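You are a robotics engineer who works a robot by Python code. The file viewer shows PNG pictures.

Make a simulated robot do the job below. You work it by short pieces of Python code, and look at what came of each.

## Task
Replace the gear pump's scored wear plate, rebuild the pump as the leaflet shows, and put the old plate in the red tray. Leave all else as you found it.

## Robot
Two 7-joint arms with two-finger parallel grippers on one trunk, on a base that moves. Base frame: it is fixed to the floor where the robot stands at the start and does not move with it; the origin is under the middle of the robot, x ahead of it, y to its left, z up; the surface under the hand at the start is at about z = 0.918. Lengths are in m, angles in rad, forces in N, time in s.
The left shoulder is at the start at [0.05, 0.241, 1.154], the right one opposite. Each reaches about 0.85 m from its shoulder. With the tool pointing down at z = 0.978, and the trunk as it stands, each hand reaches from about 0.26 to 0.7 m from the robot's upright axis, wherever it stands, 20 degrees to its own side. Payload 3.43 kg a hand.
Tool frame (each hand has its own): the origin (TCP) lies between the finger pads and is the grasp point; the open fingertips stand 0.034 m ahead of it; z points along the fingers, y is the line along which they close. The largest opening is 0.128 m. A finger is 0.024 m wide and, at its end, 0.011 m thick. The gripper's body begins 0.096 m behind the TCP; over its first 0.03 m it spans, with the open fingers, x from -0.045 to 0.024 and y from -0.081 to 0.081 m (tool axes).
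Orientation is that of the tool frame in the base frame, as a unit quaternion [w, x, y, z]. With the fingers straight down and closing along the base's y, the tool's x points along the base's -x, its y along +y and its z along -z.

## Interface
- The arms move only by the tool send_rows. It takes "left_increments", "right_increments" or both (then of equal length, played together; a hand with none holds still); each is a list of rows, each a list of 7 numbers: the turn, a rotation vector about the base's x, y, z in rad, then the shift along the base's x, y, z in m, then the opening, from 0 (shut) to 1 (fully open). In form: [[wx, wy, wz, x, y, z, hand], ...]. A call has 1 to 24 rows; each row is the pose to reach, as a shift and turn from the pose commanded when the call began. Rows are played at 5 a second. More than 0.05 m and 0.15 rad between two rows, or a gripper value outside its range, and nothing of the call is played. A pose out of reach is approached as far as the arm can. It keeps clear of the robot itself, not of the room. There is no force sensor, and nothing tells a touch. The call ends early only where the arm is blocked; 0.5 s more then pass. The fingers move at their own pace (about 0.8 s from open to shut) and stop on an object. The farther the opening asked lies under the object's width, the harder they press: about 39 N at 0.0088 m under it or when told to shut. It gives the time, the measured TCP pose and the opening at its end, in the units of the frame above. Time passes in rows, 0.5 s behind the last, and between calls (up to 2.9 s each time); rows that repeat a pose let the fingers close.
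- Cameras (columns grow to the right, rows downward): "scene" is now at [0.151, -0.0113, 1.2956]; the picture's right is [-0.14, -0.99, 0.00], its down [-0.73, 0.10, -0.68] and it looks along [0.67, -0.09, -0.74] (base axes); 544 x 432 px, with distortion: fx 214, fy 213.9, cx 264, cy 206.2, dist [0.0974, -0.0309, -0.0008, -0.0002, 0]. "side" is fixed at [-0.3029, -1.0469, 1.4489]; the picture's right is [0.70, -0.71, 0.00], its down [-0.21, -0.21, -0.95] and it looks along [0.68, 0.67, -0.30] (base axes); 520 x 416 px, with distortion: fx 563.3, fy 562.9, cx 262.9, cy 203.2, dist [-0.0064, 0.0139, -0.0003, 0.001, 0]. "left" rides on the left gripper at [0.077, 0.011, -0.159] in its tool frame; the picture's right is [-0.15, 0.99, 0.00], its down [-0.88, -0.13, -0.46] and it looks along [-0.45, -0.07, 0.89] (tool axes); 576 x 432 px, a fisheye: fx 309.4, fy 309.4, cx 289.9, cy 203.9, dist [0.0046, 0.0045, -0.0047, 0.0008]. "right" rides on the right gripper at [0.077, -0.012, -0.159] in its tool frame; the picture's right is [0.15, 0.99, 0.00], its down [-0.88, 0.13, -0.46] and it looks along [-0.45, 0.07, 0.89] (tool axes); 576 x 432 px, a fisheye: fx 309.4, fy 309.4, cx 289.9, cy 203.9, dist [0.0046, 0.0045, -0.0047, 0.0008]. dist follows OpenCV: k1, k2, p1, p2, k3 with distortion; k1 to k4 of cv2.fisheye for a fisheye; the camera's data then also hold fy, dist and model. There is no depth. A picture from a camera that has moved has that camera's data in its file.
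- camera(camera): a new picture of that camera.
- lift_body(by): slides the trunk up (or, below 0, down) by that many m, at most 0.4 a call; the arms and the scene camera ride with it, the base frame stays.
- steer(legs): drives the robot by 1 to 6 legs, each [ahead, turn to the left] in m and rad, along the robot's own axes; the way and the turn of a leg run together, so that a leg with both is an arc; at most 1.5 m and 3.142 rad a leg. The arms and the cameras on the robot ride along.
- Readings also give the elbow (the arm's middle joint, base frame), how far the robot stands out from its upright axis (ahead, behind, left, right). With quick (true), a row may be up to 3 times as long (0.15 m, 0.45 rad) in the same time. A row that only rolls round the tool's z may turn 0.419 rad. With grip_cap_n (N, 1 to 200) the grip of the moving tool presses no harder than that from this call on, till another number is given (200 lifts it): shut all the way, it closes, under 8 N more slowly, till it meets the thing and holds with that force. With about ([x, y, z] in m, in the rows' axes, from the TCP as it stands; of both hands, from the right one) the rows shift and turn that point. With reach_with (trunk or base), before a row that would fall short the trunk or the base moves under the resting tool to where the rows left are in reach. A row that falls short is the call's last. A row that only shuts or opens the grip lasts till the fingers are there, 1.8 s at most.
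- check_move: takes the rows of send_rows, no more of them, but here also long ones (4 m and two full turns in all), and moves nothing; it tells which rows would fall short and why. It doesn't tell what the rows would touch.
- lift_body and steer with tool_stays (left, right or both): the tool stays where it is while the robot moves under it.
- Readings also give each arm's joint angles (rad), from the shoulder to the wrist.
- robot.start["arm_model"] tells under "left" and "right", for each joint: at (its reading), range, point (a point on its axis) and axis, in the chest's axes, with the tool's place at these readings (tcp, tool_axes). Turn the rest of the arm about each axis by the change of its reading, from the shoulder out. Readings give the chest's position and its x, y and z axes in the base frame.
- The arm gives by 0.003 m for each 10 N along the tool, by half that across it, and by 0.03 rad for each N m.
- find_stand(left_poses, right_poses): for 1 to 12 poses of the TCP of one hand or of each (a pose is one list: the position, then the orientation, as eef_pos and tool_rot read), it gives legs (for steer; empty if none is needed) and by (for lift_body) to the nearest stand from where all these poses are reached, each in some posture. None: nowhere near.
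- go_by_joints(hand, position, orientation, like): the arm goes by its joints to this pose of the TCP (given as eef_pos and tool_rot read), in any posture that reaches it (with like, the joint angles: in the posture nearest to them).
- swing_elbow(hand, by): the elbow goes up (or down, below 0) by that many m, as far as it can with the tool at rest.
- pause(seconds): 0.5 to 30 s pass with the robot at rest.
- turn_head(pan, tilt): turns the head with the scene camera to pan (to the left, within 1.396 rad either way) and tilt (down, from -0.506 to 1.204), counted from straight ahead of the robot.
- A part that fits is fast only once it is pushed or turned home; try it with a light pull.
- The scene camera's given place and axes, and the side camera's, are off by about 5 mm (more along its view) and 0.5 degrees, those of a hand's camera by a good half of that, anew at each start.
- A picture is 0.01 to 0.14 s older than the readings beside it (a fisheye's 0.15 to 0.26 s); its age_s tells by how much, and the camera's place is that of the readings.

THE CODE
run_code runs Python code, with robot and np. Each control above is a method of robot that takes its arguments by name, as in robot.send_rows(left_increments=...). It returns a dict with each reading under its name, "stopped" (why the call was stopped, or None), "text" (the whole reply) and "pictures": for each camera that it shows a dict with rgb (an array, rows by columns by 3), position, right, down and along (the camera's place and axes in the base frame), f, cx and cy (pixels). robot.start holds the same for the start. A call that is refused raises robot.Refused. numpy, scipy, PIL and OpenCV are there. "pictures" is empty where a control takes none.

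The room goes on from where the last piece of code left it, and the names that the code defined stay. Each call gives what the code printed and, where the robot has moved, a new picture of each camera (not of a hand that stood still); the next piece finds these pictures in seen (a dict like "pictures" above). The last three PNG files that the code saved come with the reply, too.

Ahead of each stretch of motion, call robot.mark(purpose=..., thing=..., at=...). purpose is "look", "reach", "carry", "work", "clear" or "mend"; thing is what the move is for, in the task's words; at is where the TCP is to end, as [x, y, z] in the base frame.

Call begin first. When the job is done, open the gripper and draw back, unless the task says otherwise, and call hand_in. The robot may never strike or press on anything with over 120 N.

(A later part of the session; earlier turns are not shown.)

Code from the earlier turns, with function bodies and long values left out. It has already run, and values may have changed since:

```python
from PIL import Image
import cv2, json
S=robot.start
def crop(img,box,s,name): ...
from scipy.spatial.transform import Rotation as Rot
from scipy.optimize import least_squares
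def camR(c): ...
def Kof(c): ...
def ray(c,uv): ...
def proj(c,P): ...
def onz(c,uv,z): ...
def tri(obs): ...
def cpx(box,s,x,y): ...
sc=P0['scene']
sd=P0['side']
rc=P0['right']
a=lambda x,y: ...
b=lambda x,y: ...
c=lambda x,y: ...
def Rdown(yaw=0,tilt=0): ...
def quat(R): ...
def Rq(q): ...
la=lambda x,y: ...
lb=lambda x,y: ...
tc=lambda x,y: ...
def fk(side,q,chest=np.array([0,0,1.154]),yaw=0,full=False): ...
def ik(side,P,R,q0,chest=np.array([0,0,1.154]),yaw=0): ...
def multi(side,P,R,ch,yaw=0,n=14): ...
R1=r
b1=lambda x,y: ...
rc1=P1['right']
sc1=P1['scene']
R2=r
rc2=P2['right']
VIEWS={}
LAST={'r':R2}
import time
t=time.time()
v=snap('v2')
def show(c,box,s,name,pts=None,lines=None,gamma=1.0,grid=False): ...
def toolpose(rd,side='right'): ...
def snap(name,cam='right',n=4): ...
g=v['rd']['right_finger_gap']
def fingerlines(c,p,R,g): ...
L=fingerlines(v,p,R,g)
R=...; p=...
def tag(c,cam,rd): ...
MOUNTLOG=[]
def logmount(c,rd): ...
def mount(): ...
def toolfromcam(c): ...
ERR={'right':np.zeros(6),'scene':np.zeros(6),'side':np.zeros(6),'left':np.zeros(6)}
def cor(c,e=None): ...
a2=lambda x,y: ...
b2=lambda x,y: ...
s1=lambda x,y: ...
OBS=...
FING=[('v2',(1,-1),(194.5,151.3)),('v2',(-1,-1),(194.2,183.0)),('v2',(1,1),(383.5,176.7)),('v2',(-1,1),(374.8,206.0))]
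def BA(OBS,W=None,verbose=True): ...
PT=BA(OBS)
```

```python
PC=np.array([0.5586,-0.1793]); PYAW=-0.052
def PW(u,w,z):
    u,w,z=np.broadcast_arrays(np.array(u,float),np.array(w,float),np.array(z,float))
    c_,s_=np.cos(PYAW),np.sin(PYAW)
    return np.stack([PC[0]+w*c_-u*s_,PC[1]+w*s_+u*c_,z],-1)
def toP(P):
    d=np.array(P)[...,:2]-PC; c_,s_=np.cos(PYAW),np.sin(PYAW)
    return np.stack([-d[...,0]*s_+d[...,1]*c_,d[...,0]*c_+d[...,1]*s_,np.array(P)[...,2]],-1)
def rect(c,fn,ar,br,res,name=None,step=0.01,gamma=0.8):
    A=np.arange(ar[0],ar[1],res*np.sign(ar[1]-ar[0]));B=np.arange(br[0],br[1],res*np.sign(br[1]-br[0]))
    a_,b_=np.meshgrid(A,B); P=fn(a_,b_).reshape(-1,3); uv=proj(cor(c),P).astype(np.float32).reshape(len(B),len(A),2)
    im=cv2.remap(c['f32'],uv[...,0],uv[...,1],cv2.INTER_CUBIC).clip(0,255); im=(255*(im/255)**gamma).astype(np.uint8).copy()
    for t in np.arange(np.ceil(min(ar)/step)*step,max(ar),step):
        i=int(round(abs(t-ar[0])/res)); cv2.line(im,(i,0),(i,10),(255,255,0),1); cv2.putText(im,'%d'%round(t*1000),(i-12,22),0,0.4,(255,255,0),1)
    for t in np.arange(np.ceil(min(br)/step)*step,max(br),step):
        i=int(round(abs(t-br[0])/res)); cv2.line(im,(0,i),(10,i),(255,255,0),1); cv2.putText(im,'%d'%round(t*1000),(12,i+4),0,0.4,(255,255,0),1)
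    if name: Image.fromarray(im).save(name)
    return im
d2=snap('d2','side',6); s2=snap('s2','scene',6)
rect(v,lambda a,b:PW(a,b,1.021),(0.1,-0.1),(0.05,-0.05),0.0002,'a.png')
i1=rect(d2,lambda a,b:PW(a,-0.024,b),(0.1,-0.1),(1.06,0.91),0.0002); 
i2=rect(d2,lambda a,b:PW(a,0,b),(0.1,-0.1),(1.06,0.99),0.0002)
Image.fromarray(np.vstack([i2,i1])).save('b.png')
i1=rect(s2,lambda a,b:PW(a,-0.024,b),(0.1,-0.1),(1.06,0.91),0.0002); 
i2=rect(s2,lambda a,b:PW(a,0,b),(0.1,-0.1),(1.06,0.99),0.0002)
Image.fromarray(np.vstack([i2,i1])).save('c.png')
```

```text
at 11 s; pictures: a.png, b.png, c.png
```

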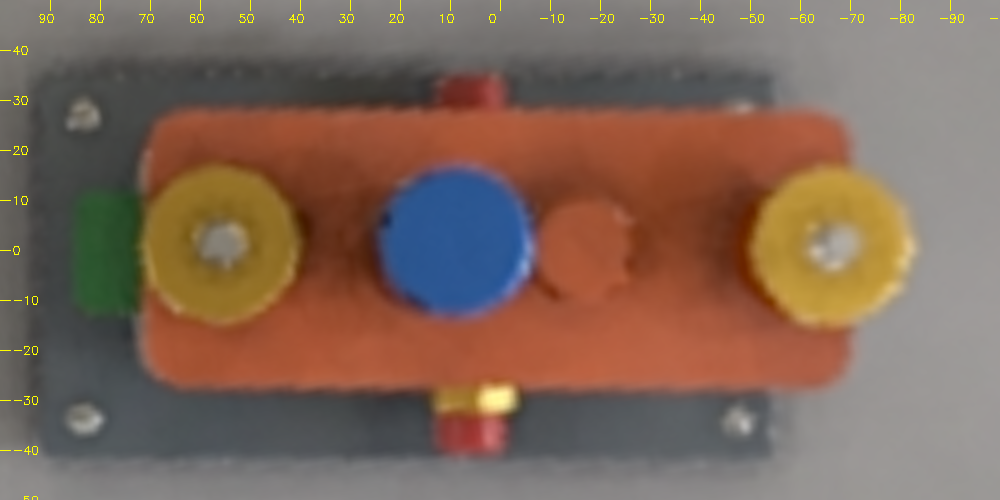

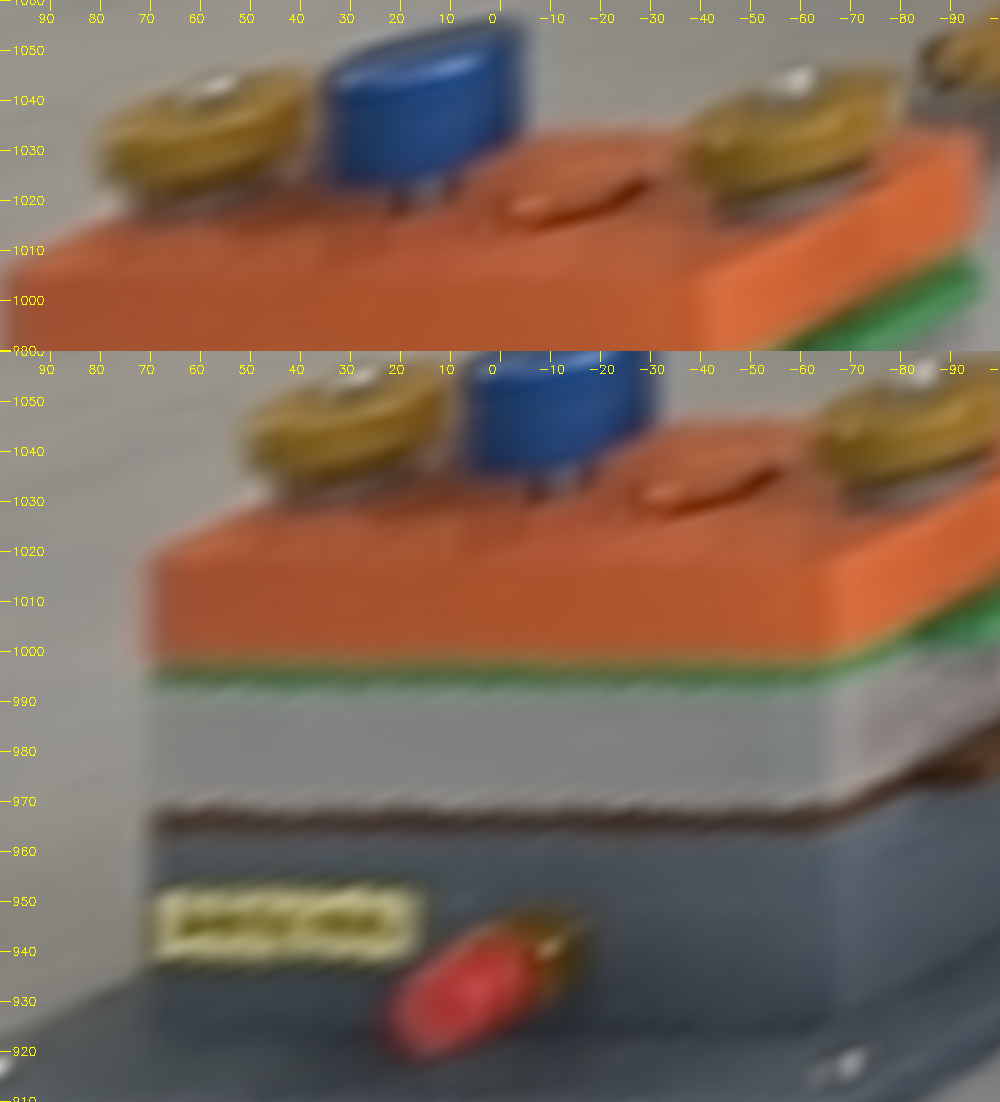

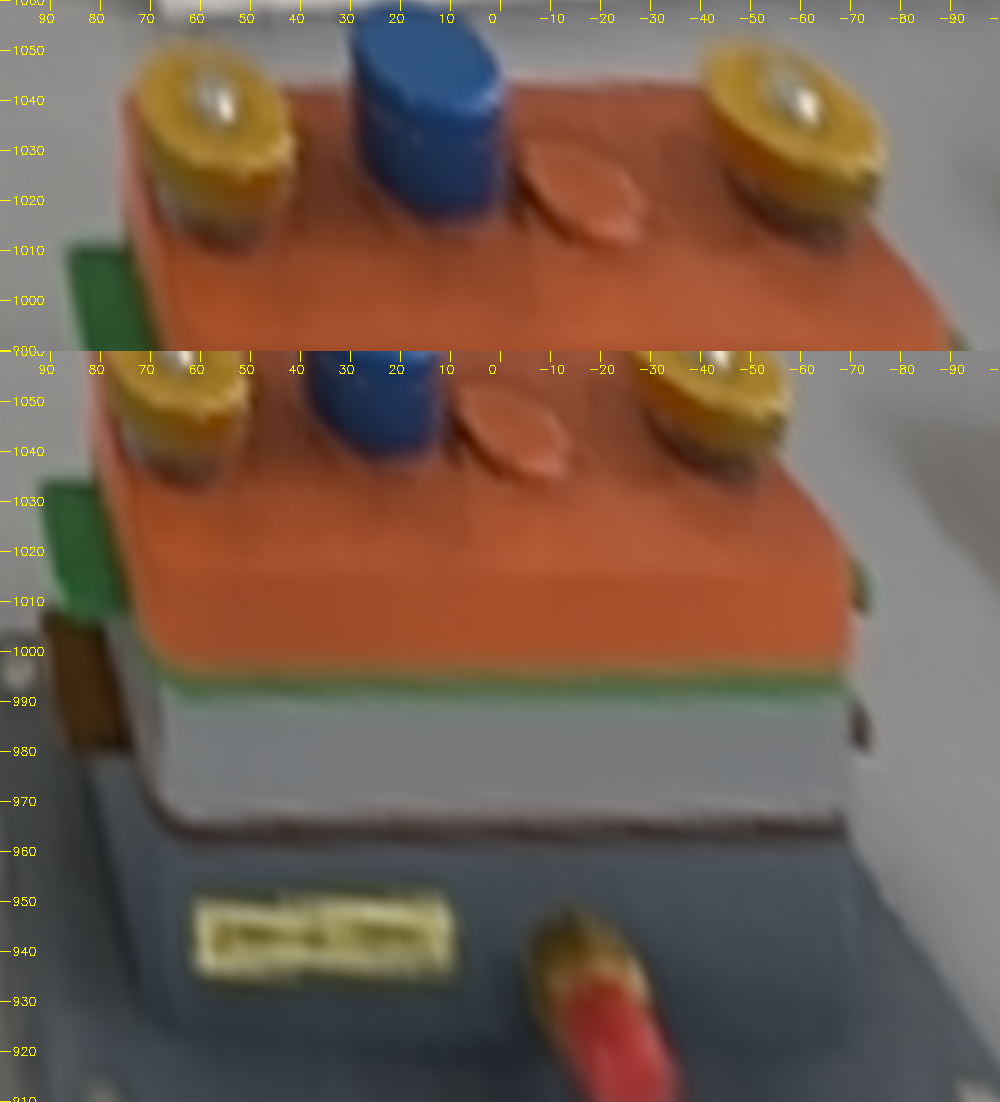

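```python
from scipy.spatial.transform import Slerp
GMAX=0.128
CMD={'right':{'p':np.array([0.557,-0.17,1.20]),'R':Rdown(-np.pi/2),'g':1.0},'left':{'p':np.array([0.6169,0.4527,1.081]),'R':Rdown(0),'g':1.0}}
RP=Rdown(-np.pi/2+PYAW)
def rows_of(poses,side):
    c=CMD[side]
    return [list(map(float,np.r_[Rot.from_matrix(R@c['R'].T).as_rotvec(),p-c['p'],g])) for p,R,g in poses]
def actual(r=None):
    r=r or LAST['r']
    return toolfromcam(r['pictures']['right']) if 'right' in r['pictures'] else toolpose(r)
def report(r,side='right'):
    p,R=actual(r) if side=='right' else toolpose(r,side); c=CMD[side]
    print('t=%.1f'%r['clock'],'cmd',c['p'],'act',p,'d(mm)',((p-c['p'])*1000).round(1),'drot(mrad)',(Rot.from_matrix(R@c['R'].T).as_rotvec()*1000).round(1),'gap',r[side+'_finger_gap'],'q',r[side+'_joint angles'],'chest z',r['chest position'][2],'STOP:'+str(r['stopped']) if r['stopped'] else '')
def play(poses,side='right',**kw):
    i=0
    while i<len(poses):
        n=len(poses)-i; n=n if n<=24 else min(24,(n+1)//2 if n<=48 else 24)
        ch_=poses[i:i+n]; i+=n
        r=robot.send_rows(**{side+'_increments':rows_of(ch_,side)},**kw); LAST['r']=r
        if side=='right' and 'right' in r['pictures']: logmount(r['pictures']['right'],r)
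        if r['stopped']:
            print(r['text']); p,R=actual(r) if side=='right' else toolpose(r,side); CMD[side]={'p':p,'R':R,'g':ch_[-1][2]}; return r
        CMD[side]={'p':np.array(ch_[-1][0]),'R':ch_[-1][1],'g':ch_[-1][2]}
    report(r,side); return r
def seg(p1=None,R1=None,g1=None,v=0.15,w=0.6,start=None,side='right',n=None,ease=True):
    p0,R0,g0=start if start is not None else (CMD[side]['p'],CMD[side]['R'],CMD[side]['g'])
    p1=p0 if p1 is None else np.array(p1,float); R1=R0 if R1 is None else R1; g1=g0 if g1 is None else g1
    rv=Rot.from_matrix(R1@R0.T).as_rotvec()
    if n is None: n=int(max(1,np.ceil(max(np.linalg.norm(p1-p0)/(v*0.2),np.linalg.norm(rv)/(w*0.2))*(1.25 if ease else 1)-1e-6)))
    out=[]
    for k in range(1,n+1):
        t=k/n; s=0.5*t+0.5*(3*t*t-2*t**3) if ease else t
        out.append((p0+(p1-p0)*s,Rot.from_rotvec(rv*s).as_matrix()@R0,g1))
    return out
HUB=PW(0.015,0,0)[:2]
robot.mark(purpose='reach',thing='hub',at=[HUB[0],HUB[1],1.064])
r=play(seg([HUB[0],HUB[1],1.095],RP,0.05/GMAX))
v3=snap('v3'); show(v3,(200,60,400,300),5,'a.png',gamma=0.8)
```

```text
t=12.9 cmd [ 0.5594 -0.1643  1.095 ] act [ 0.5597 -0.1657  1.0946] d(mm) [ 0.3 -1.4 -0.4] drot(mrad) [ 1.4 -1.5  1.1] gap 0.05 q [2.292, 0.607, -1.96, 1.702, -0.995, 1.562, -0.548] chest z 1.1533
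at 13 s; pictures: scene, right, side, a.png
```

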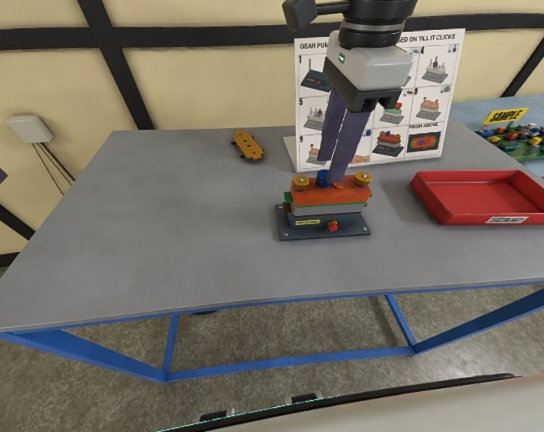

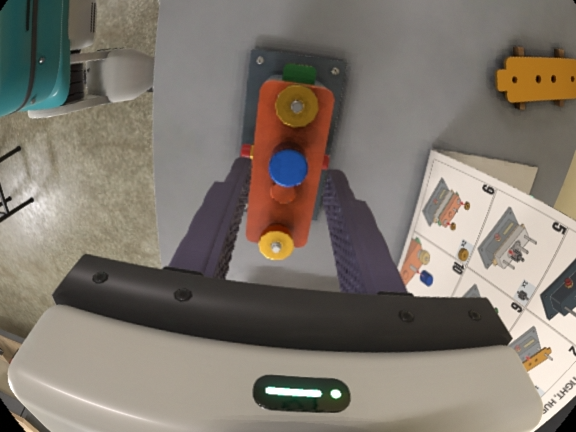

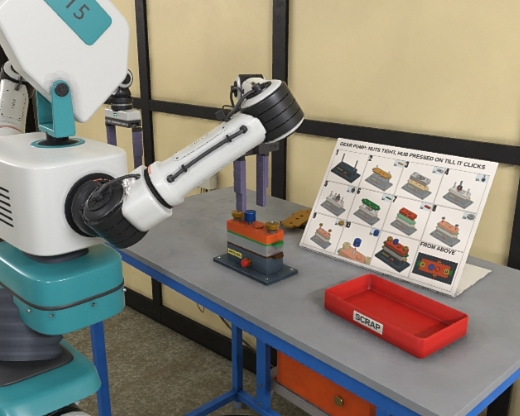

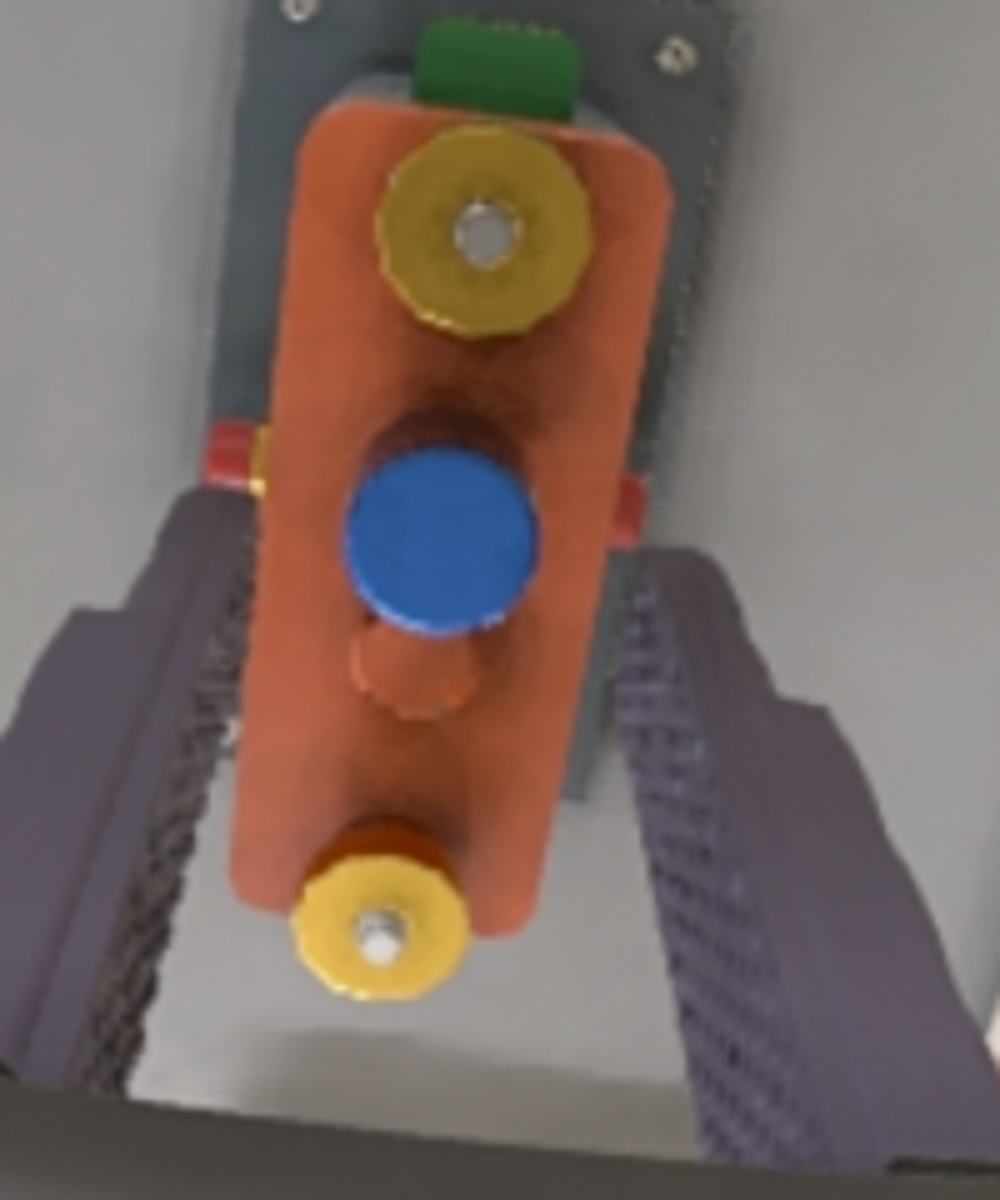

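```python
from scipy.ndimage import map_coordinates
def edges(c,P,Pn,span=3.0,polar=None):
    """P: contour pts, Pn: pts slightly outside. returns edge px, normals, strength"""
    uv=proj(c,P); n=proj(c,Pn)-uv; n/=np.linalg.norm(n,axis=1)[:,None]
    ts=np.arange(-span-1,span+1.01,0.25); S_=uv[:,None,:]+ts[None,:,None]*n[:,None,:]
    if 'cf' not in c or c['cf'] is None: 
        c['cf']=None
    img=c['f32']; prof=np.stack([map_coordinates(img[...,k],[S_[...,1],S_[...,0]],order=1,mode='nearest') for k in range(3)],-1)
    d=prof[:,6:]-prof[:,:-6]; tt=ts[3:-3]
    gm=np.linalg.norm(d,axis=-1) if polar is None else np.maximum(d@np.array(polar,float),0)
    out=[];st=[]
    for g_ in gm:
        i=int(np.argmax(g_)); 
        if i==0 or i==len(tt)-1: out.append(0);st.append(0);continue
        lo=i;hi=i
        while lo>0 and g_[lo-1]>0.6*g_[i]: lo-=1
        while hi<len(tt)-1 and g_[hi+1]>0.6*g_[i]: hi+=1
        w=g_[lo:hi+1]-0.6*g_[i]; out.append((w*tt[lo:hi+1]).sum()/w.sum()); st.append(g_[i])
    out=np.array(out); return uv+out[:,None]*n,n,np.array(st)
def circ(C,r,a0=0,a1=360,n=48,R=np.eye(3)):
    a=np.radians(np.linspace(a0,a1,n,endpoint=False)); d=np.c_[np.cos(a),np.sin(a),0*a]@R.T
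    return np.array(C)+r*d,np.array(C)+(r+1e-4)*d
def efit(views,model,x0,span=3.0,thr=15,polar=None,prior=None,it=3):
    if isinstance(views,dict): views=[views]
    cs=[cor(c) for c in views]; x=np.array(x0,float)
    for k in range(it):
        E=[]
        for j,c in enumerate(cs):
            P,Pn=model(x,j) if model.__code__.co_argcount-len(model.__defaults__ or ())==2 else model(x)
            e,n,st=edges(c,P,Pn,span if k==0 else max(1.5,span/2),polar); E.append((e,n,st>thr))
        def f(x):
            res=[]
            for j,(c,(e,n,m)) in enumerate(zip(cs,E)):
                P=(model(x,j) if model.__code__.co_argcount-len(model.__defaults__ or ())==2 else model(x))[0]
                res.append((((proj(c,P)-e)*n).sum(1))[m])
            if prior is not None: res.append(prior(x))
            return np.concatenate(res)
        s=least_squares(f,x,loss='soft_l1',f_scale=0.3,x_scale=0.001); x=s.x
    efit.E=E; efit.rms=float(np.sqrt(np.mean(s.fun**2))); efit.n=len(s.fun)
    return x
def fitcircle(c,C,r,a0=0,a1=360,**kw):
    x=efit(c,lambda x:circ([x[0],x[1],C[2]],x[2],a0,a1),[C[0],C[1],r],**kw); return np.array([x[0],x[1],C[2]]),x[2],round(efit.rms,2),efit.n
for vv in (v,v3):
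    print('nutL',fitcircle(vv,PT['nutL'],0.015,polar=(0,-1,0.7)))
    print('nutR',fitcircle(vv,PT['nutR'],0.015,polar=(0,-1,0.7)))
    print('hub',fitcircle(vv,PT['hubtop'],0.014,polar=(0.3,-0.3,-1)))
print(v3['position'],r['pictures']['right']['position'],r['right_eef_pos'],mount()[0])
```

```text
nutL (array([ 0.5618, -0.1218,  1.0384]), np.float64(0.014863637917006116), 0.17, 48)
nutR (array([ 0.5555, -0.2374,  1.0389]), np.float64(0.014885707499042661), 0.2, 48)
hub (array([ 0.5598, -0.1644,  1.049 ]), np.float64(0.014034873025462816), 0.36, 48)
nutL (array([ 0.5611, -0.121 ,  1.0384]), np.float64(0.014810945539755222), 0.22, 47)
nutR (array([ 0.5555, -0.2359,  1.0389]), np.float64(0.014617668973909469), 0.2, 48)
hub (array([ 0.559 , -0.1635,  1.049 ]), np.float64(0.013737170001750251), 0.39, 48)
Traceback (most recent call last):
  File "code19", line 48, in <module>
    print(v3['position'],r['pictures']['right']['position'],r['right_eef_pos'],mount()[0])
                         ~~~~~~~~~~~~~^^^^^^^^^
KeyError: 'right'
at 13 s; pictures: none, as the robot has not moved
```

```python
print(r['pictures'].keys(), r['right_eef_pos'], r['right_tool_rot'])
print(v3['position'],seen['right']['position'],camR(v3).ravel(),camR(seen['right']).ravel())
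logmount(v3,r); print(MOUNTLOG[-1][0],mount()[0]); print(toolfromcam(v3),RP)
for n in ('s0','s1','s2'): print(VIEWS[n]['position'],camR(VIEWS[n]).ravel())
print(seen['scene']['position'],camR(seen['scene']).ravel())
for rd in (S,R1,R2,r):
    p,R=fk('right',np.array(rd['right_joint angles']),np.zeros(3)); print(np.array(rd['right_eef_pos'])-p, rd['chest position'])
print(r['text'])
```

```text
dict_keys([]) [0.5597, -0.1657, 1.0946] [0.0, 0.725, 0.689, 0.001]
[ 0.5522 -0.0886  1.2548] [ 0.5522 -0.0886  1.2548] [ 0.9953  0.0975  0.0028  0.0854 -0.8856  0.4564  0.0469 -0.4539 -0.8897] [ 0.9953  0.0975  0.0028  0.0854 -0.8856  0.4564  0.0469 -0.4539 -0.8897]
[ 0.0769 -0.0112 -0.1601] [ 0.077  -0.0117 -0.1594]
(array([ 0.5602, -0.1661,  1.0953]), array([[ 0.0503,  0.9987,  0.0013],
       [ 0.9987, -0.0503,  0.0002],
       [ 0.0003,  0.0013, -1.    ]])) [[ 0.052   0.9986  0.    ]
 [ 0.9986 -0.052   0.    ]
 [ 0.      0.     -1.    ]]
[ 0.151  -0.0113  1.2956] [-0.1379 -0.9904  0.     -0.7282  0.1014 -0.6778  0.6713 -0.0935 -0.7352]
[ 0.2744 -0.0115  1.2956] [-0.1393 -0.9902  0.     -0.7281  0.1024 -0.6778  0.6712 -0.0944 -0.7352]
[ 0.2744 -0.0114  1.2948] [-0.1393 -0.9902  0.0001 -0.7281  0.1024 -0.6778  0.6712 -0.0945 -0.7353]
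[ 0.2744 -0.0115  1.295 ] [-0.1394 -0.9902  0.     -0.7281  0.1025 -0.6778  0.6712 -0.0944 -0.7353]
[-0.0005 -0.0007  1.1537] [0.0007, 0.0005, 1.1541]
[ 0.1234 -0.0007  1.1541] [0.1231, -0.0001, 1.1529]
[ 0.1226 -0.0008  1.1526] [0.1238, -0.0002, 1.153]
[ 0.1231 -0.002   1.1527] [0.1238, -0.0004, 1.1533]
clock: 12.9
left_eef_pos: [0.6169, 0.4526, 1.081]
left_tool_rot: [0.0, 0.0, 1.0, -0.001]
left_finger_gap: 0.1281
left_joint angles: [-0.611, 2.344, 0.45, 1.253, 2.248, -1.499, 0.066]
left_elbow: [0.3179, 0.4569, 1.3274]
right_eef_pos: [0.5597, -0.1657, 1.0946]
right_tool_rot: [0.0, 0.725, 0.689, 0.001]
right_finger_gap: 0.05
right_joint angles: [2.292, 0.607, -1.96, 1.702, -0.995, 1.562, -0.548]
right_elbow: [0.3775, -0.4016, 1.324]
right joints allow a turn about the tool's z of: [3.84, -2.618]
trunk travel left (down, up): [-0.325, 0.076]
robot x, y, heading: [0.125, -0.0004, -0.002]
stands out: [0.538, 0.28, 0.534, 0.473]
chest position: [0.1238, -0.0004, 1.1533]
chest axes: [[1.0, -0.0015, 0.0], [0.0015, 1.0, 0.0], [0.0, 0.0, 1.0]]
head pan, tilt: [-0.138, 0.826]
at 13 s; pictures: none, as the robot has not moved
```

```python
def actual(r=None):
    c=robot.camera(camera='right')['pictures']['right']; logmount(c,r or LAST['r']); return toolfromcam(c)
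def play(poses,side='right',quiet=False,**kw):
    i=0
    while i<len(poses):
        n=len(poses)-i; n=n if n<=24 else min(24,(n+1)//2 if n<=48 else 24)
        ch_=poses[i:i+n]; i+=n
        r=robot.send_rows(**{side+'_increments':rows_of(ch_,side)},**kw); LAST['r']=r
        if r['stopped']:
            print(r['text']); p,R=actual(r) if side=='right' else toolpose(r,side); CMD[side]={'p':p,'R':R,'g':ch_[-1][2]}
            raise RuntimeError('stopped: '+str(r['stopped']))
        CMD[side]={'p':np.array(ch_[-1][0]),'R':ch_[-1][1],'g':ch_[-1][2]}
    if not quiet: report(r,side)
    return r
def report(r,side='right'):
    p,R=actual(r) if side=='right' else toolpose(r,side); c=CMD[side]; LAST['act']=(p,R)
    print('t=%.1f'%r['clock'],'cmd',c['p'],'d(mm)',((p-c['p'])*1000).round(1),'rd',((np.array(r[side+'_eef_pos'])-c['p'])*1000).round(1),'drot',(Rot.from_matrix(R@c['R'].T).as_rotvec()*1000).round(1),'gap',r[side+'_finger_gap'],'q',np.round(r[side+'_joint angles'],2),'chest z',r['chest position'][2])
def grip(g,side='right'): return [(CMD[side]['p'],CMD[side]['R'],g)]
def then(poses,*a,**k): return poses+seg(*a,start=poses[-1],**k)
p=CMD['right']['p']+np.array([-0.001,0.0024,0]); p[2]=1.064
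r=play(seg(p,v=0.08))
v4=snap('v4')
r=play(grip(0))
v5=snap('v5'); 
pp,RR=toolfromcam(v5)
show(v5,(200,60,400,300),5,'a.png',gamma=0.8,lines=fingerlines(cor(v5),pp,RR,r['right_finger_gap']))
for vv in (v4,v5):
    print('nutL',fitcircle(vv,PT['nutL'],0.015,polar=(0,-1,0.7)))
    print('hub',fitcircle(vv,PT['hubtop'],0.014,polar=(0.3,-0.3,-1)),toolfromcam(vv)[0])
```

```text
t=13.8 cmd [ 0.5584 -0.1619  1.064 ] d(mm) [0.4 0.7 0.8] rd [1.6 0.8 0. ] drot [-0.6 -1.   1.8] gap 0.05 q [ 2.24  0.62 -1.98  1.76 -1.04  1.5  -0.52] chest z 1.1533
t=14.8 cmd [ 0.5584 -0.1619  1.064 ] d(mm) [0.6 0.7 0.6] rd [ 1.7  0.7 -0.1] drot [-0.3 -1.5  1.8] gap 0.0268 q [ 2.24  0.62 -1.98  1.76 -1.04  1.5  -0.52] chest z 1.1532
nutL (array([ 0.5606, -0.1193,  1.0384]), np.float64(0.014869114381654471), 0.27, 46)
hub (array([ 0.5586, -0.1626,  1.049 ]), np.float64(0.01333306879051698), 0.33, 41) [ 0.5589 -0.1613  1.0647]
nutL (array([ 0.5605, -0.1193,  1.0384]), np.float64(0.014865436013928974), 0.28, 46)
hub (array([ 0.5582, -0.1629,  1.049 ]), np.float64(0.013155701634151681), 0.41, 39) [ 0.559  -0.1613  1.0646]
at 15 s; pictures: scene, right, side, a.png
```

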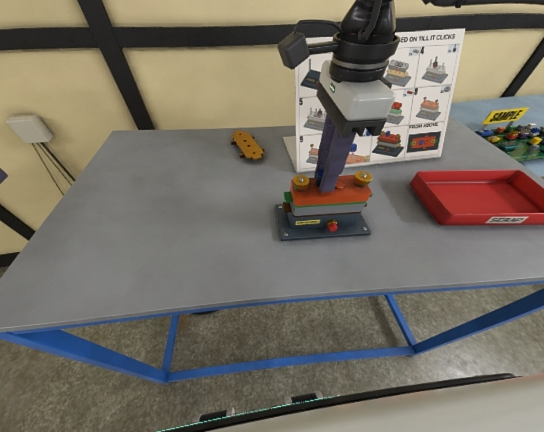

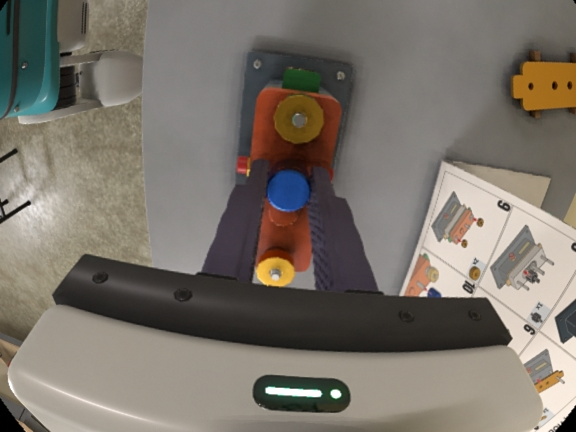

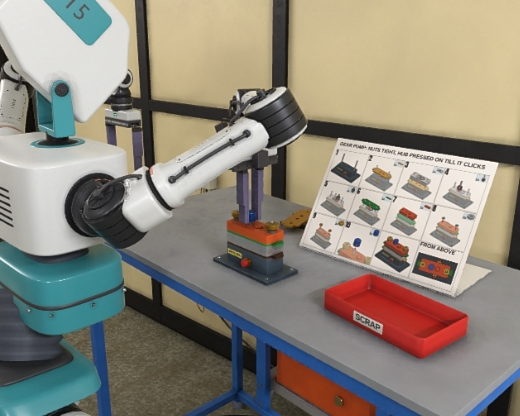

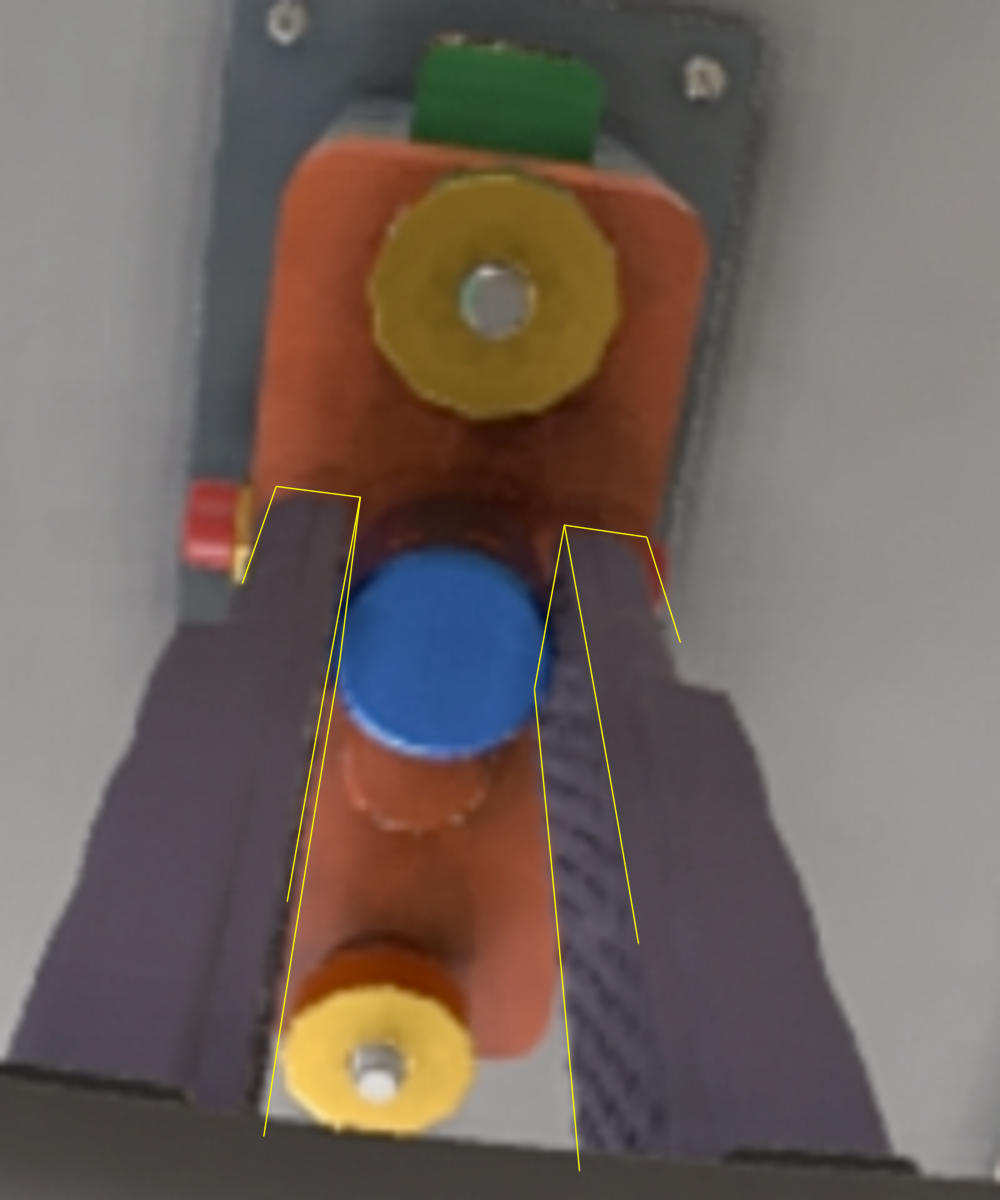

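```python
G={'hub':dict(CMD['right'])}
p=CMD['right']['p'].copy()
robot.mark(purpose='work',thing='hub',at=[p[0],p[1],1.10])
r=play(then(seg(p+[0,0,0.014],v=0.02,ease=False),p+[0,0,0.036],v=0.05,ease=False))
v6=snap('v6'); d6=snap('d6','side',4); s6=snap('s6','scene',4)
show(v6,(200,60,400,300),4,'a.png',gamma=0.8);show(d6,(210,170,300,260),10,'b.png',gamma=0.8);show(s6,(280,140,380,220),10,'c.png',gamma=0.8)
```

```text
t=16.6 cmd [ 0.5584 -0.1619  1.1   ] d(mm) [ 1.   0.  -0.2] rd [-0.2 -0.6  0.7] drot [-1.2 -3.3  2.8] gap 0.0268 q [ 2.3   0.6  -1.96  1.7  -0.98  1.57 -0.55] chest z 1.1536
at 17 s; pictures: scene, right, side, a.png, b.png, c.png
```

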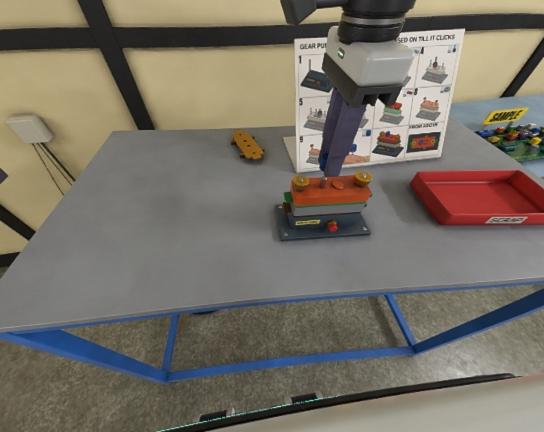

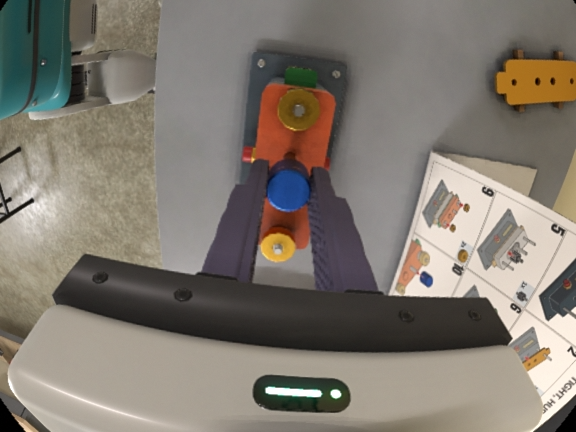

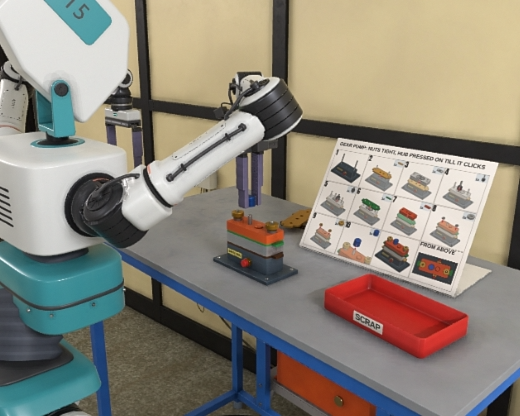

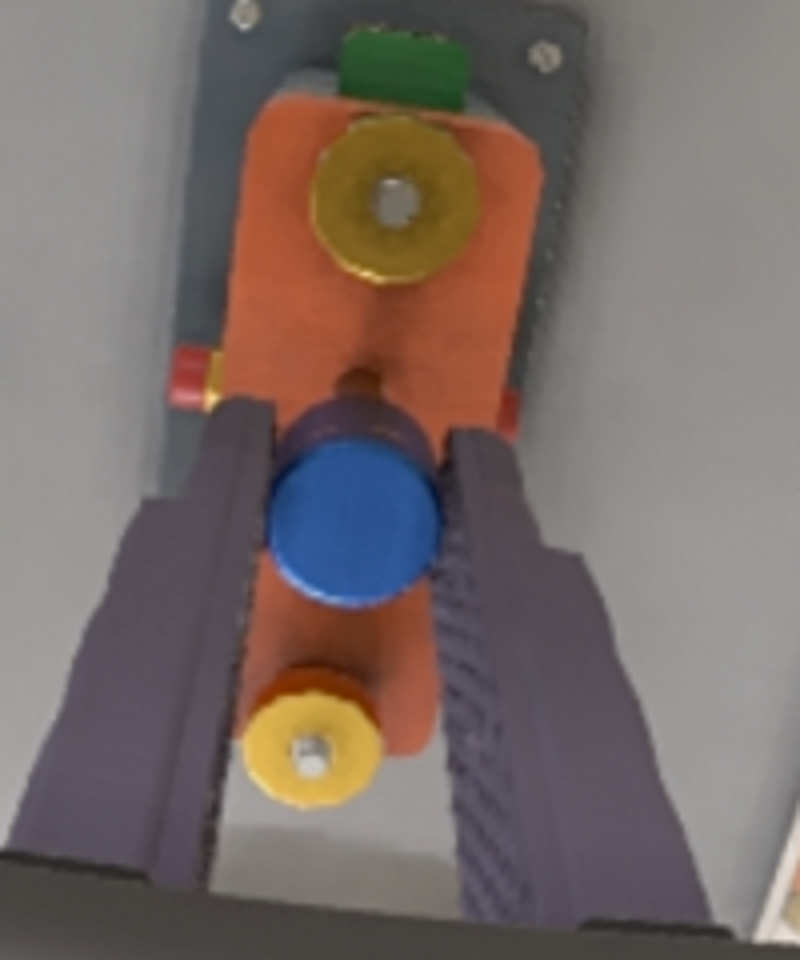

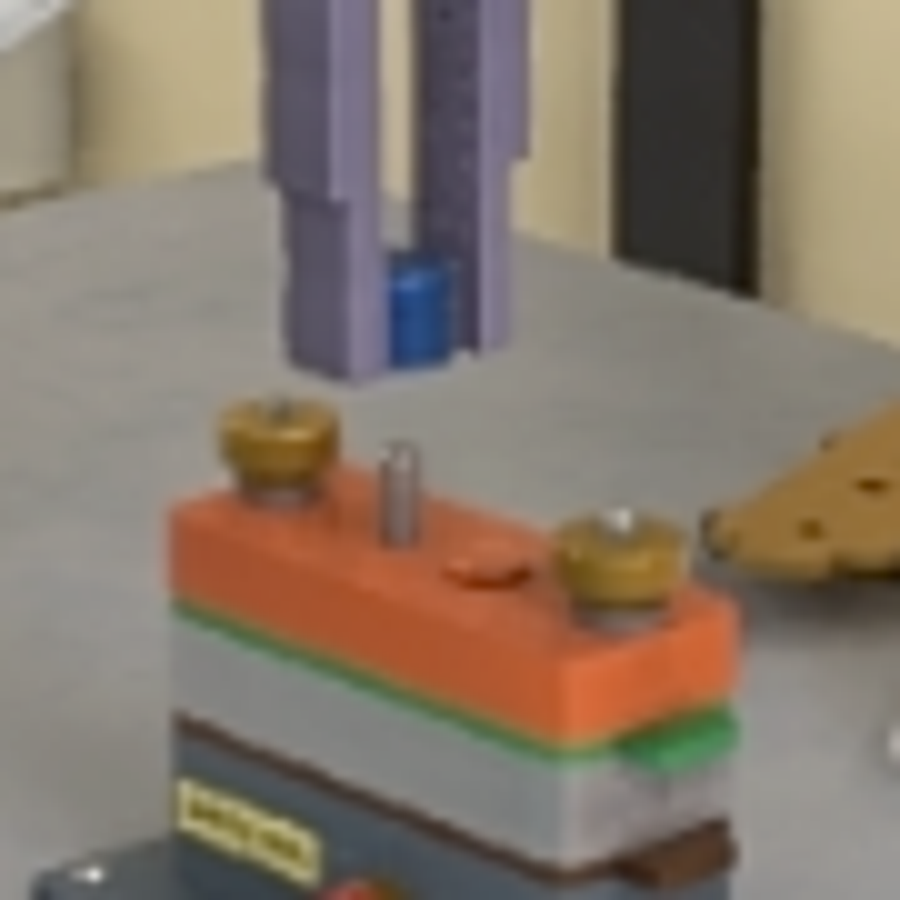

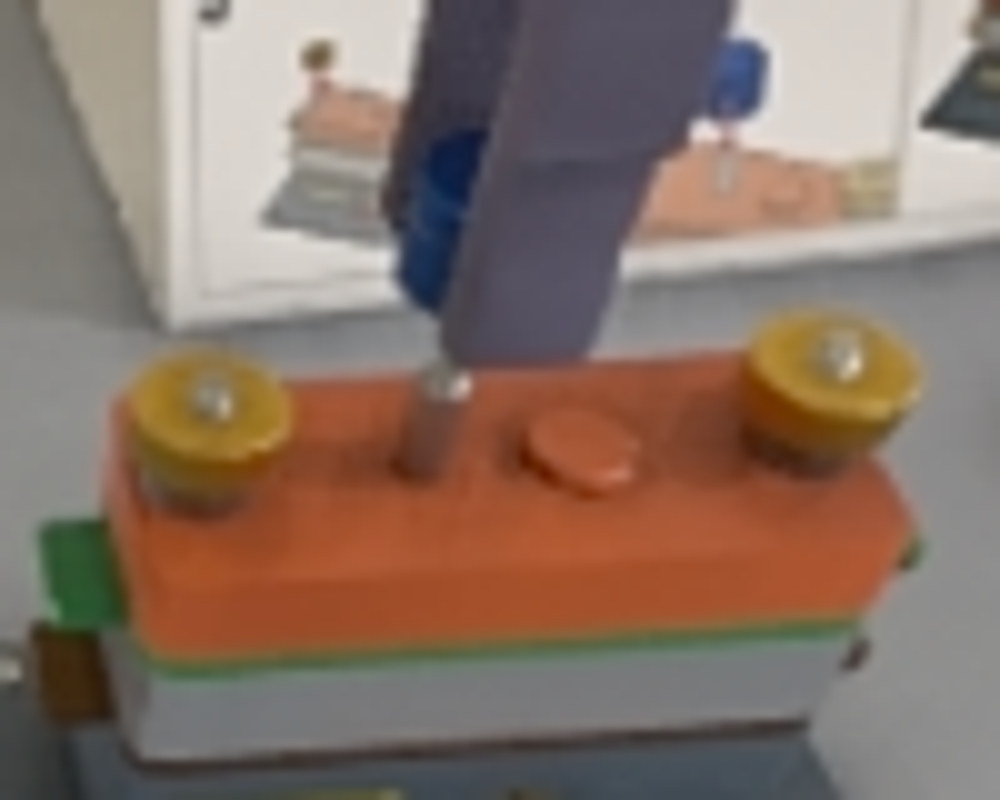

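```python
def curve(pts,R1=None,g=None,rad=0.04,v=0.2,v0=0.06,v1=0.03,acc=0.45,start=None,side='right',rot=(0,1),gat=0.0,wmax=0.7):
    """flowing path through pts (corners rounded); v0,v1 speeds at ends; R turns over the share rot of the way; g set from share gat"""
    p0,R0,g0=start if start is not None else (CMD[side]['p'],CMD[side]['R'],CMD[side]['g'])
    R1=R0 if R1 is None else R1; g=g0 if g is None else g
    W=[np.array(p0,float)]+[np.array(p,float) for p in pts]; D=[W[0]]
    rads=rad if np.ndim(rad) else [rad]*(len(W)-2)
    for i in range(1,len(W)-1):
        a_,b_=W[i-1]-W[i],W[i+1]-W[i]; la_,lb_=np.linalg.norm(a_),np.linalg.norm(b_)
        ra=min(rads[i-1],la_*(0.5 if i>1 else 0.95));rb=min(rads[i-1],lb_*(0.5 if i<len(W)-2 else 0.95))
        A=W[i]+a_/la_*ra;B=W[i]+b_/lb_*rb
        for t in np.linspace(0,1,20): D.append((1-t)**2*A+2*t*(1-t)*W[i]+t*t*B)
    D.append(W[-1]); D=np.array(D); s=np.r_[0,np.cumsum(np.linalg.norm(np.diff(D,axis=0),axis=1))]; L=s[-1]
    ss=np.linspace(0,L,400); rv=Rot.from_matrix(R1@R0.T).as_rotvec(); ang=np.linalg.norm(rv)
    def fr(x):
        t=np.clip((x/L-rot[0])/(rot[1]-rot[0]),0,1); return 0.5*t+0.5*(3*t*t-2*t**3)
    vel=np.minimum(v,np.minimum(np.sqrt(v0**2+2*acc*ss),np.sqrt(v1**2+2*acc*0.6*(L-ss))))
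    dth=np.gradient(fr(ss)*ang,ss); vel=np.minimum(vel,wmax/np.maximum(dth,1e-6))
    T=np.r_[0,np.cumsum(np.diff(ss)/(0.5*(vel[1:]+vel[:-1])))]; n=int(np.ceil(T[-1]/0.2)); out=[]
    for k in range(1,n+1):
        x=np.interp(T[-1]*k/n,T,ss)
        out.append((np.array([np.interp(x,s,D[:,j]) for j in range(3)]),Rot.from_rotvec(rv*fr(x)).as_matrix()@R0,g if x/L>=gat else g0))
    return out
SPOT={'hub':np.array([0.56,-0.372,0.953])}
q=SPOT['hub']
robot.mark(purpose='carry',thing='hub',at=q.tolist())
ps=curve([[q[0],q[1],1.10],q+[0,0,0.004]],rad=0.07); ps=then(ps,q,n=1)
r=play(ps)
v7=snap('v7'); show(v7,(200,60,400,300),4,'a.png',gamma=0.8)
```

```text
t=19.3 cmd [ 0.56  -0.372  0.953] d(mm) [ 1.2 -0.8  1.1] rd [ 2.  -0.6 -0.5] drot [-1.6 -3.   0.3] gap 0.0268 q [ 2.1   1.16 -2.13  1.8  -1.39  1.46 -0.95] chest z 1.1551
at 19 s; pictures: scene, right, side, a.png
```

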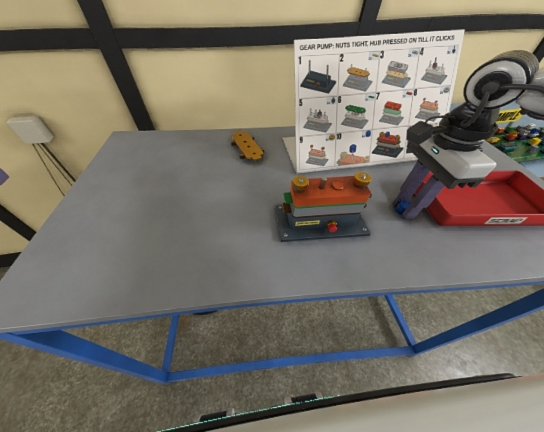

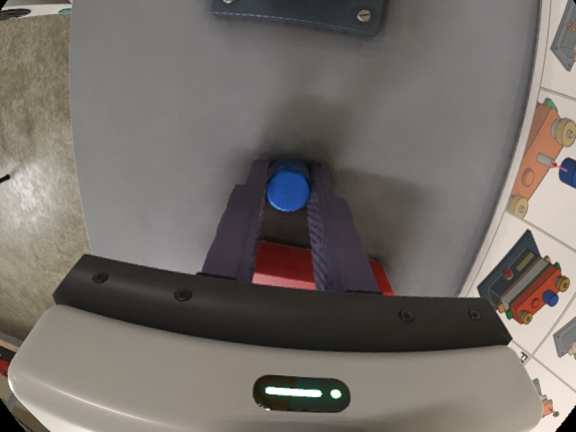

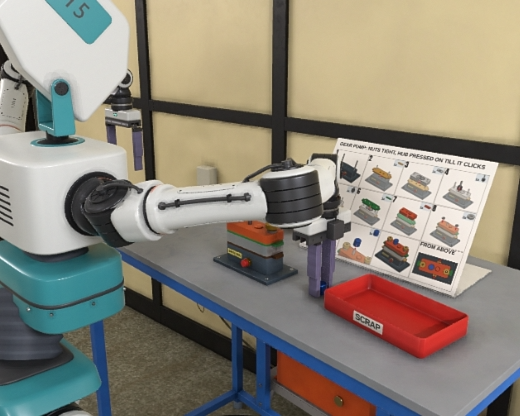

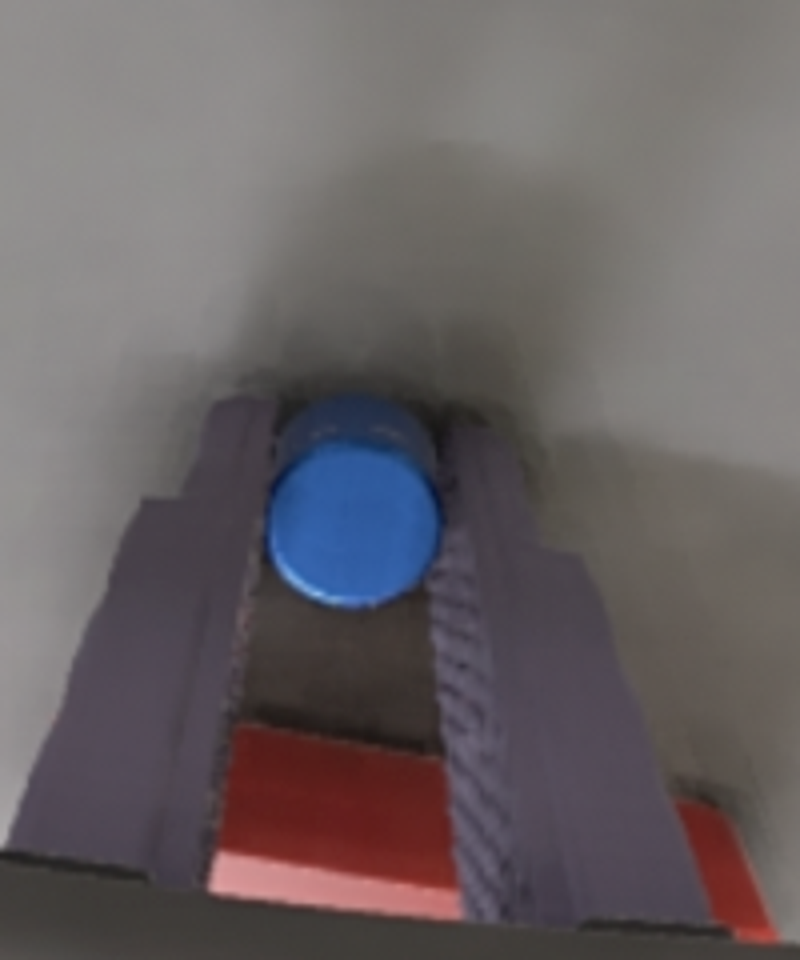

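```python
GO=0.043/GMAX
robot.mark(purpose='clear',thing='hub',at=(SPOT['hub']+[0,0,0.03]).tolist())
r=play(grip(GO),quiet=True)
v8=snap('v8')
def in_tool(c,P):
    p,R=toolfromcam(c); return (np.array(P)-p)@R
for vv in (v5,v6,v7,v8):
    p,R=toolfromcam(vv); C=p+R@np.array([0,0,0.0155]); f_=fitcircle(vv,C,0.0135,polar=(0.3,-0.3,-1)); print(in_tool(vv,f_[0])*1000,f_[1:])
def yawpath(ps,y0,y1,k0=0,k1=None):
    n=len(ps); k1=n if k1 is None else k1; out=[]
    for k,(p,R,g) in enumerate(ps,1):
        t=np.clip((k-k0)/(k1-k0),0,1); out.append((p,Rdown(y0+(y1-y0)*t),g))
    return out
def resample(ps,n,side='right'):
    P=np.array([CMD[side]['p']]+[p for p,_,_ in ps]); t=np.linspace(0,len(ps),n+1)[1:]
    return [(np.array([np.interp(x,np.arange(len(P)),P[:,j]) for j in range(3)]),ps[-1][1],ps[-1][2]) for x in t]
Y0=-np.pi/2+PYAW
NR=np.array([0.5547,-0.2355]); NL=np.array([0.5605,-0.1200])
q=SPOT['hub']
ps=resample(curve([[q[0],q[1],1.105],[NR[0],NR[1],1.105],[NR[0],NR[1],1.088]],rad=[0.05,0.03]),24)
ps=yawpath(ps,Y0,-5.0,k0=1)
print(robot.check_move(right_increments=rows_of(ps,'right'))['text'])
```

```text
[-1.4111 -0.7141 15.4993] (np.float64(0.01323894249407247), 0.65, 43)
[-1.5077 -0.7366 15.4993] (np.float64(0.013163719937521015), 0.45, 41)
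[-1.3534 -0.7667 15.4996] (np.float64(0.013145900522441653), 0.36, 46)
[-0.8272  0.2935 15.5022] (np.float64(0.013204667031795497), 0.26, 45)
right hand would fall short: row 23, 24 (row 23: joint 6, 7 at its end (1 is at the shoulder); short by 0.001 m and 0.559 rad; another posture of the arm reaches the last pose; with reach_with the robot looks for a place from which the rows are in reach)
at 20 s; pictures: scene, right, side
```

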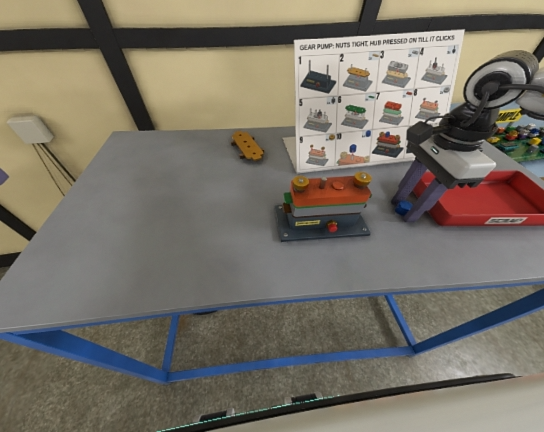

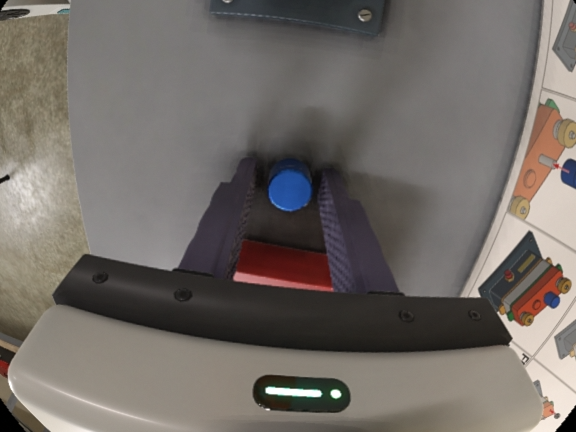

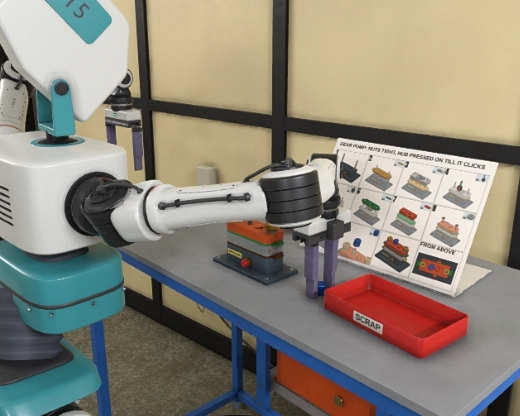

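```python
def rows_of(poses,side):
    c=CMD[side]; out=[]; prev=np.zeros(3)
    for p,R,g in poses:
        rv=Rot.from_matrix(R@c['R'].T).as_rotvec(); a_=np.linalg.norm(rv)
        if a_>1e-6:
            rv=min([rv/a_*(a_+2*np.pi*k) for k in(-2,-1,0,1)],key=lambda x:np.linalg.norm(x-prev))
        prev=rv; out.append(list(map(float,np.r_[rv,p-c['p'],g])))
    return out
ck=robot.check_move(right_increments=rows_of(ps,'right')); print(ck['text'])
if 'short' not in ck['text'] or 'no row' in ck['text'].lower():
    robot.mark(purpose='reach',thing='right nut',at=[NR[0],NR[1],1.060])
    r=play(ps); print(r['text'])
    v9=snap('v9'); show(v9,(150,40,430,300),4,'a.png',gamma=0.8)
```

```text
every row is in reach
t=25.2 cmd [ 0.5547 -0.2355  1.088 ] d(mm) [0.4 0.9 1.1] rd [-0.2  0.7 -0.2] drot [-0.2 -2.6 -2.3] gap 0.0431 q [ 2.46  0.74 -2.21  1.77 -0.96  1.5   2.66] chest z 1.1563
clock: 25.2
left_eef_pos: [0.617, 0.4527, 1.0808]
left_tool_rot: [0.0, 0.0, 1.0, -0.001]
left_finger_gap: 0.1281
left_joint angles: [-0.613, 2.342, 0.449, 1.257, 2.246, -1.496, 0.068]
left_elbow: [0.3154, 0.4598, 1.3255]
right_eef_pos: [0.5545, -0.2348, 1.0878]
right_tool_rot: [0.001, -0.599, 0.801, 0.0]
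right_finger_gap: 0.0431
right_joint angles: [2.459, 0.737, -2.208, 1.768, -0.962, 1.499, 2.658]
right_elbow: [0.3341, -0.4343, 1.3353]
right joints allow a turn about the tool's z of: [0.524, -5.76]
trunk travel left (down, up): [-0.325, 0.076]
robot x, y, heading: [0.125, -0.0004, -0.002]
stands out: [0.538, 0.28, 0.534, 0.511]
chest position: [0.1247, 0.0005, 1.1563]
chest axes: [[1.0, -0.0014, -0.0001], [0.0014, 1.0, -0.0001], [0.0001, 0.0001, 1.0]]
head pan, tilt: [-0.138, 0.826]
at 25 s; pictures: scene, right, side, a.png
```

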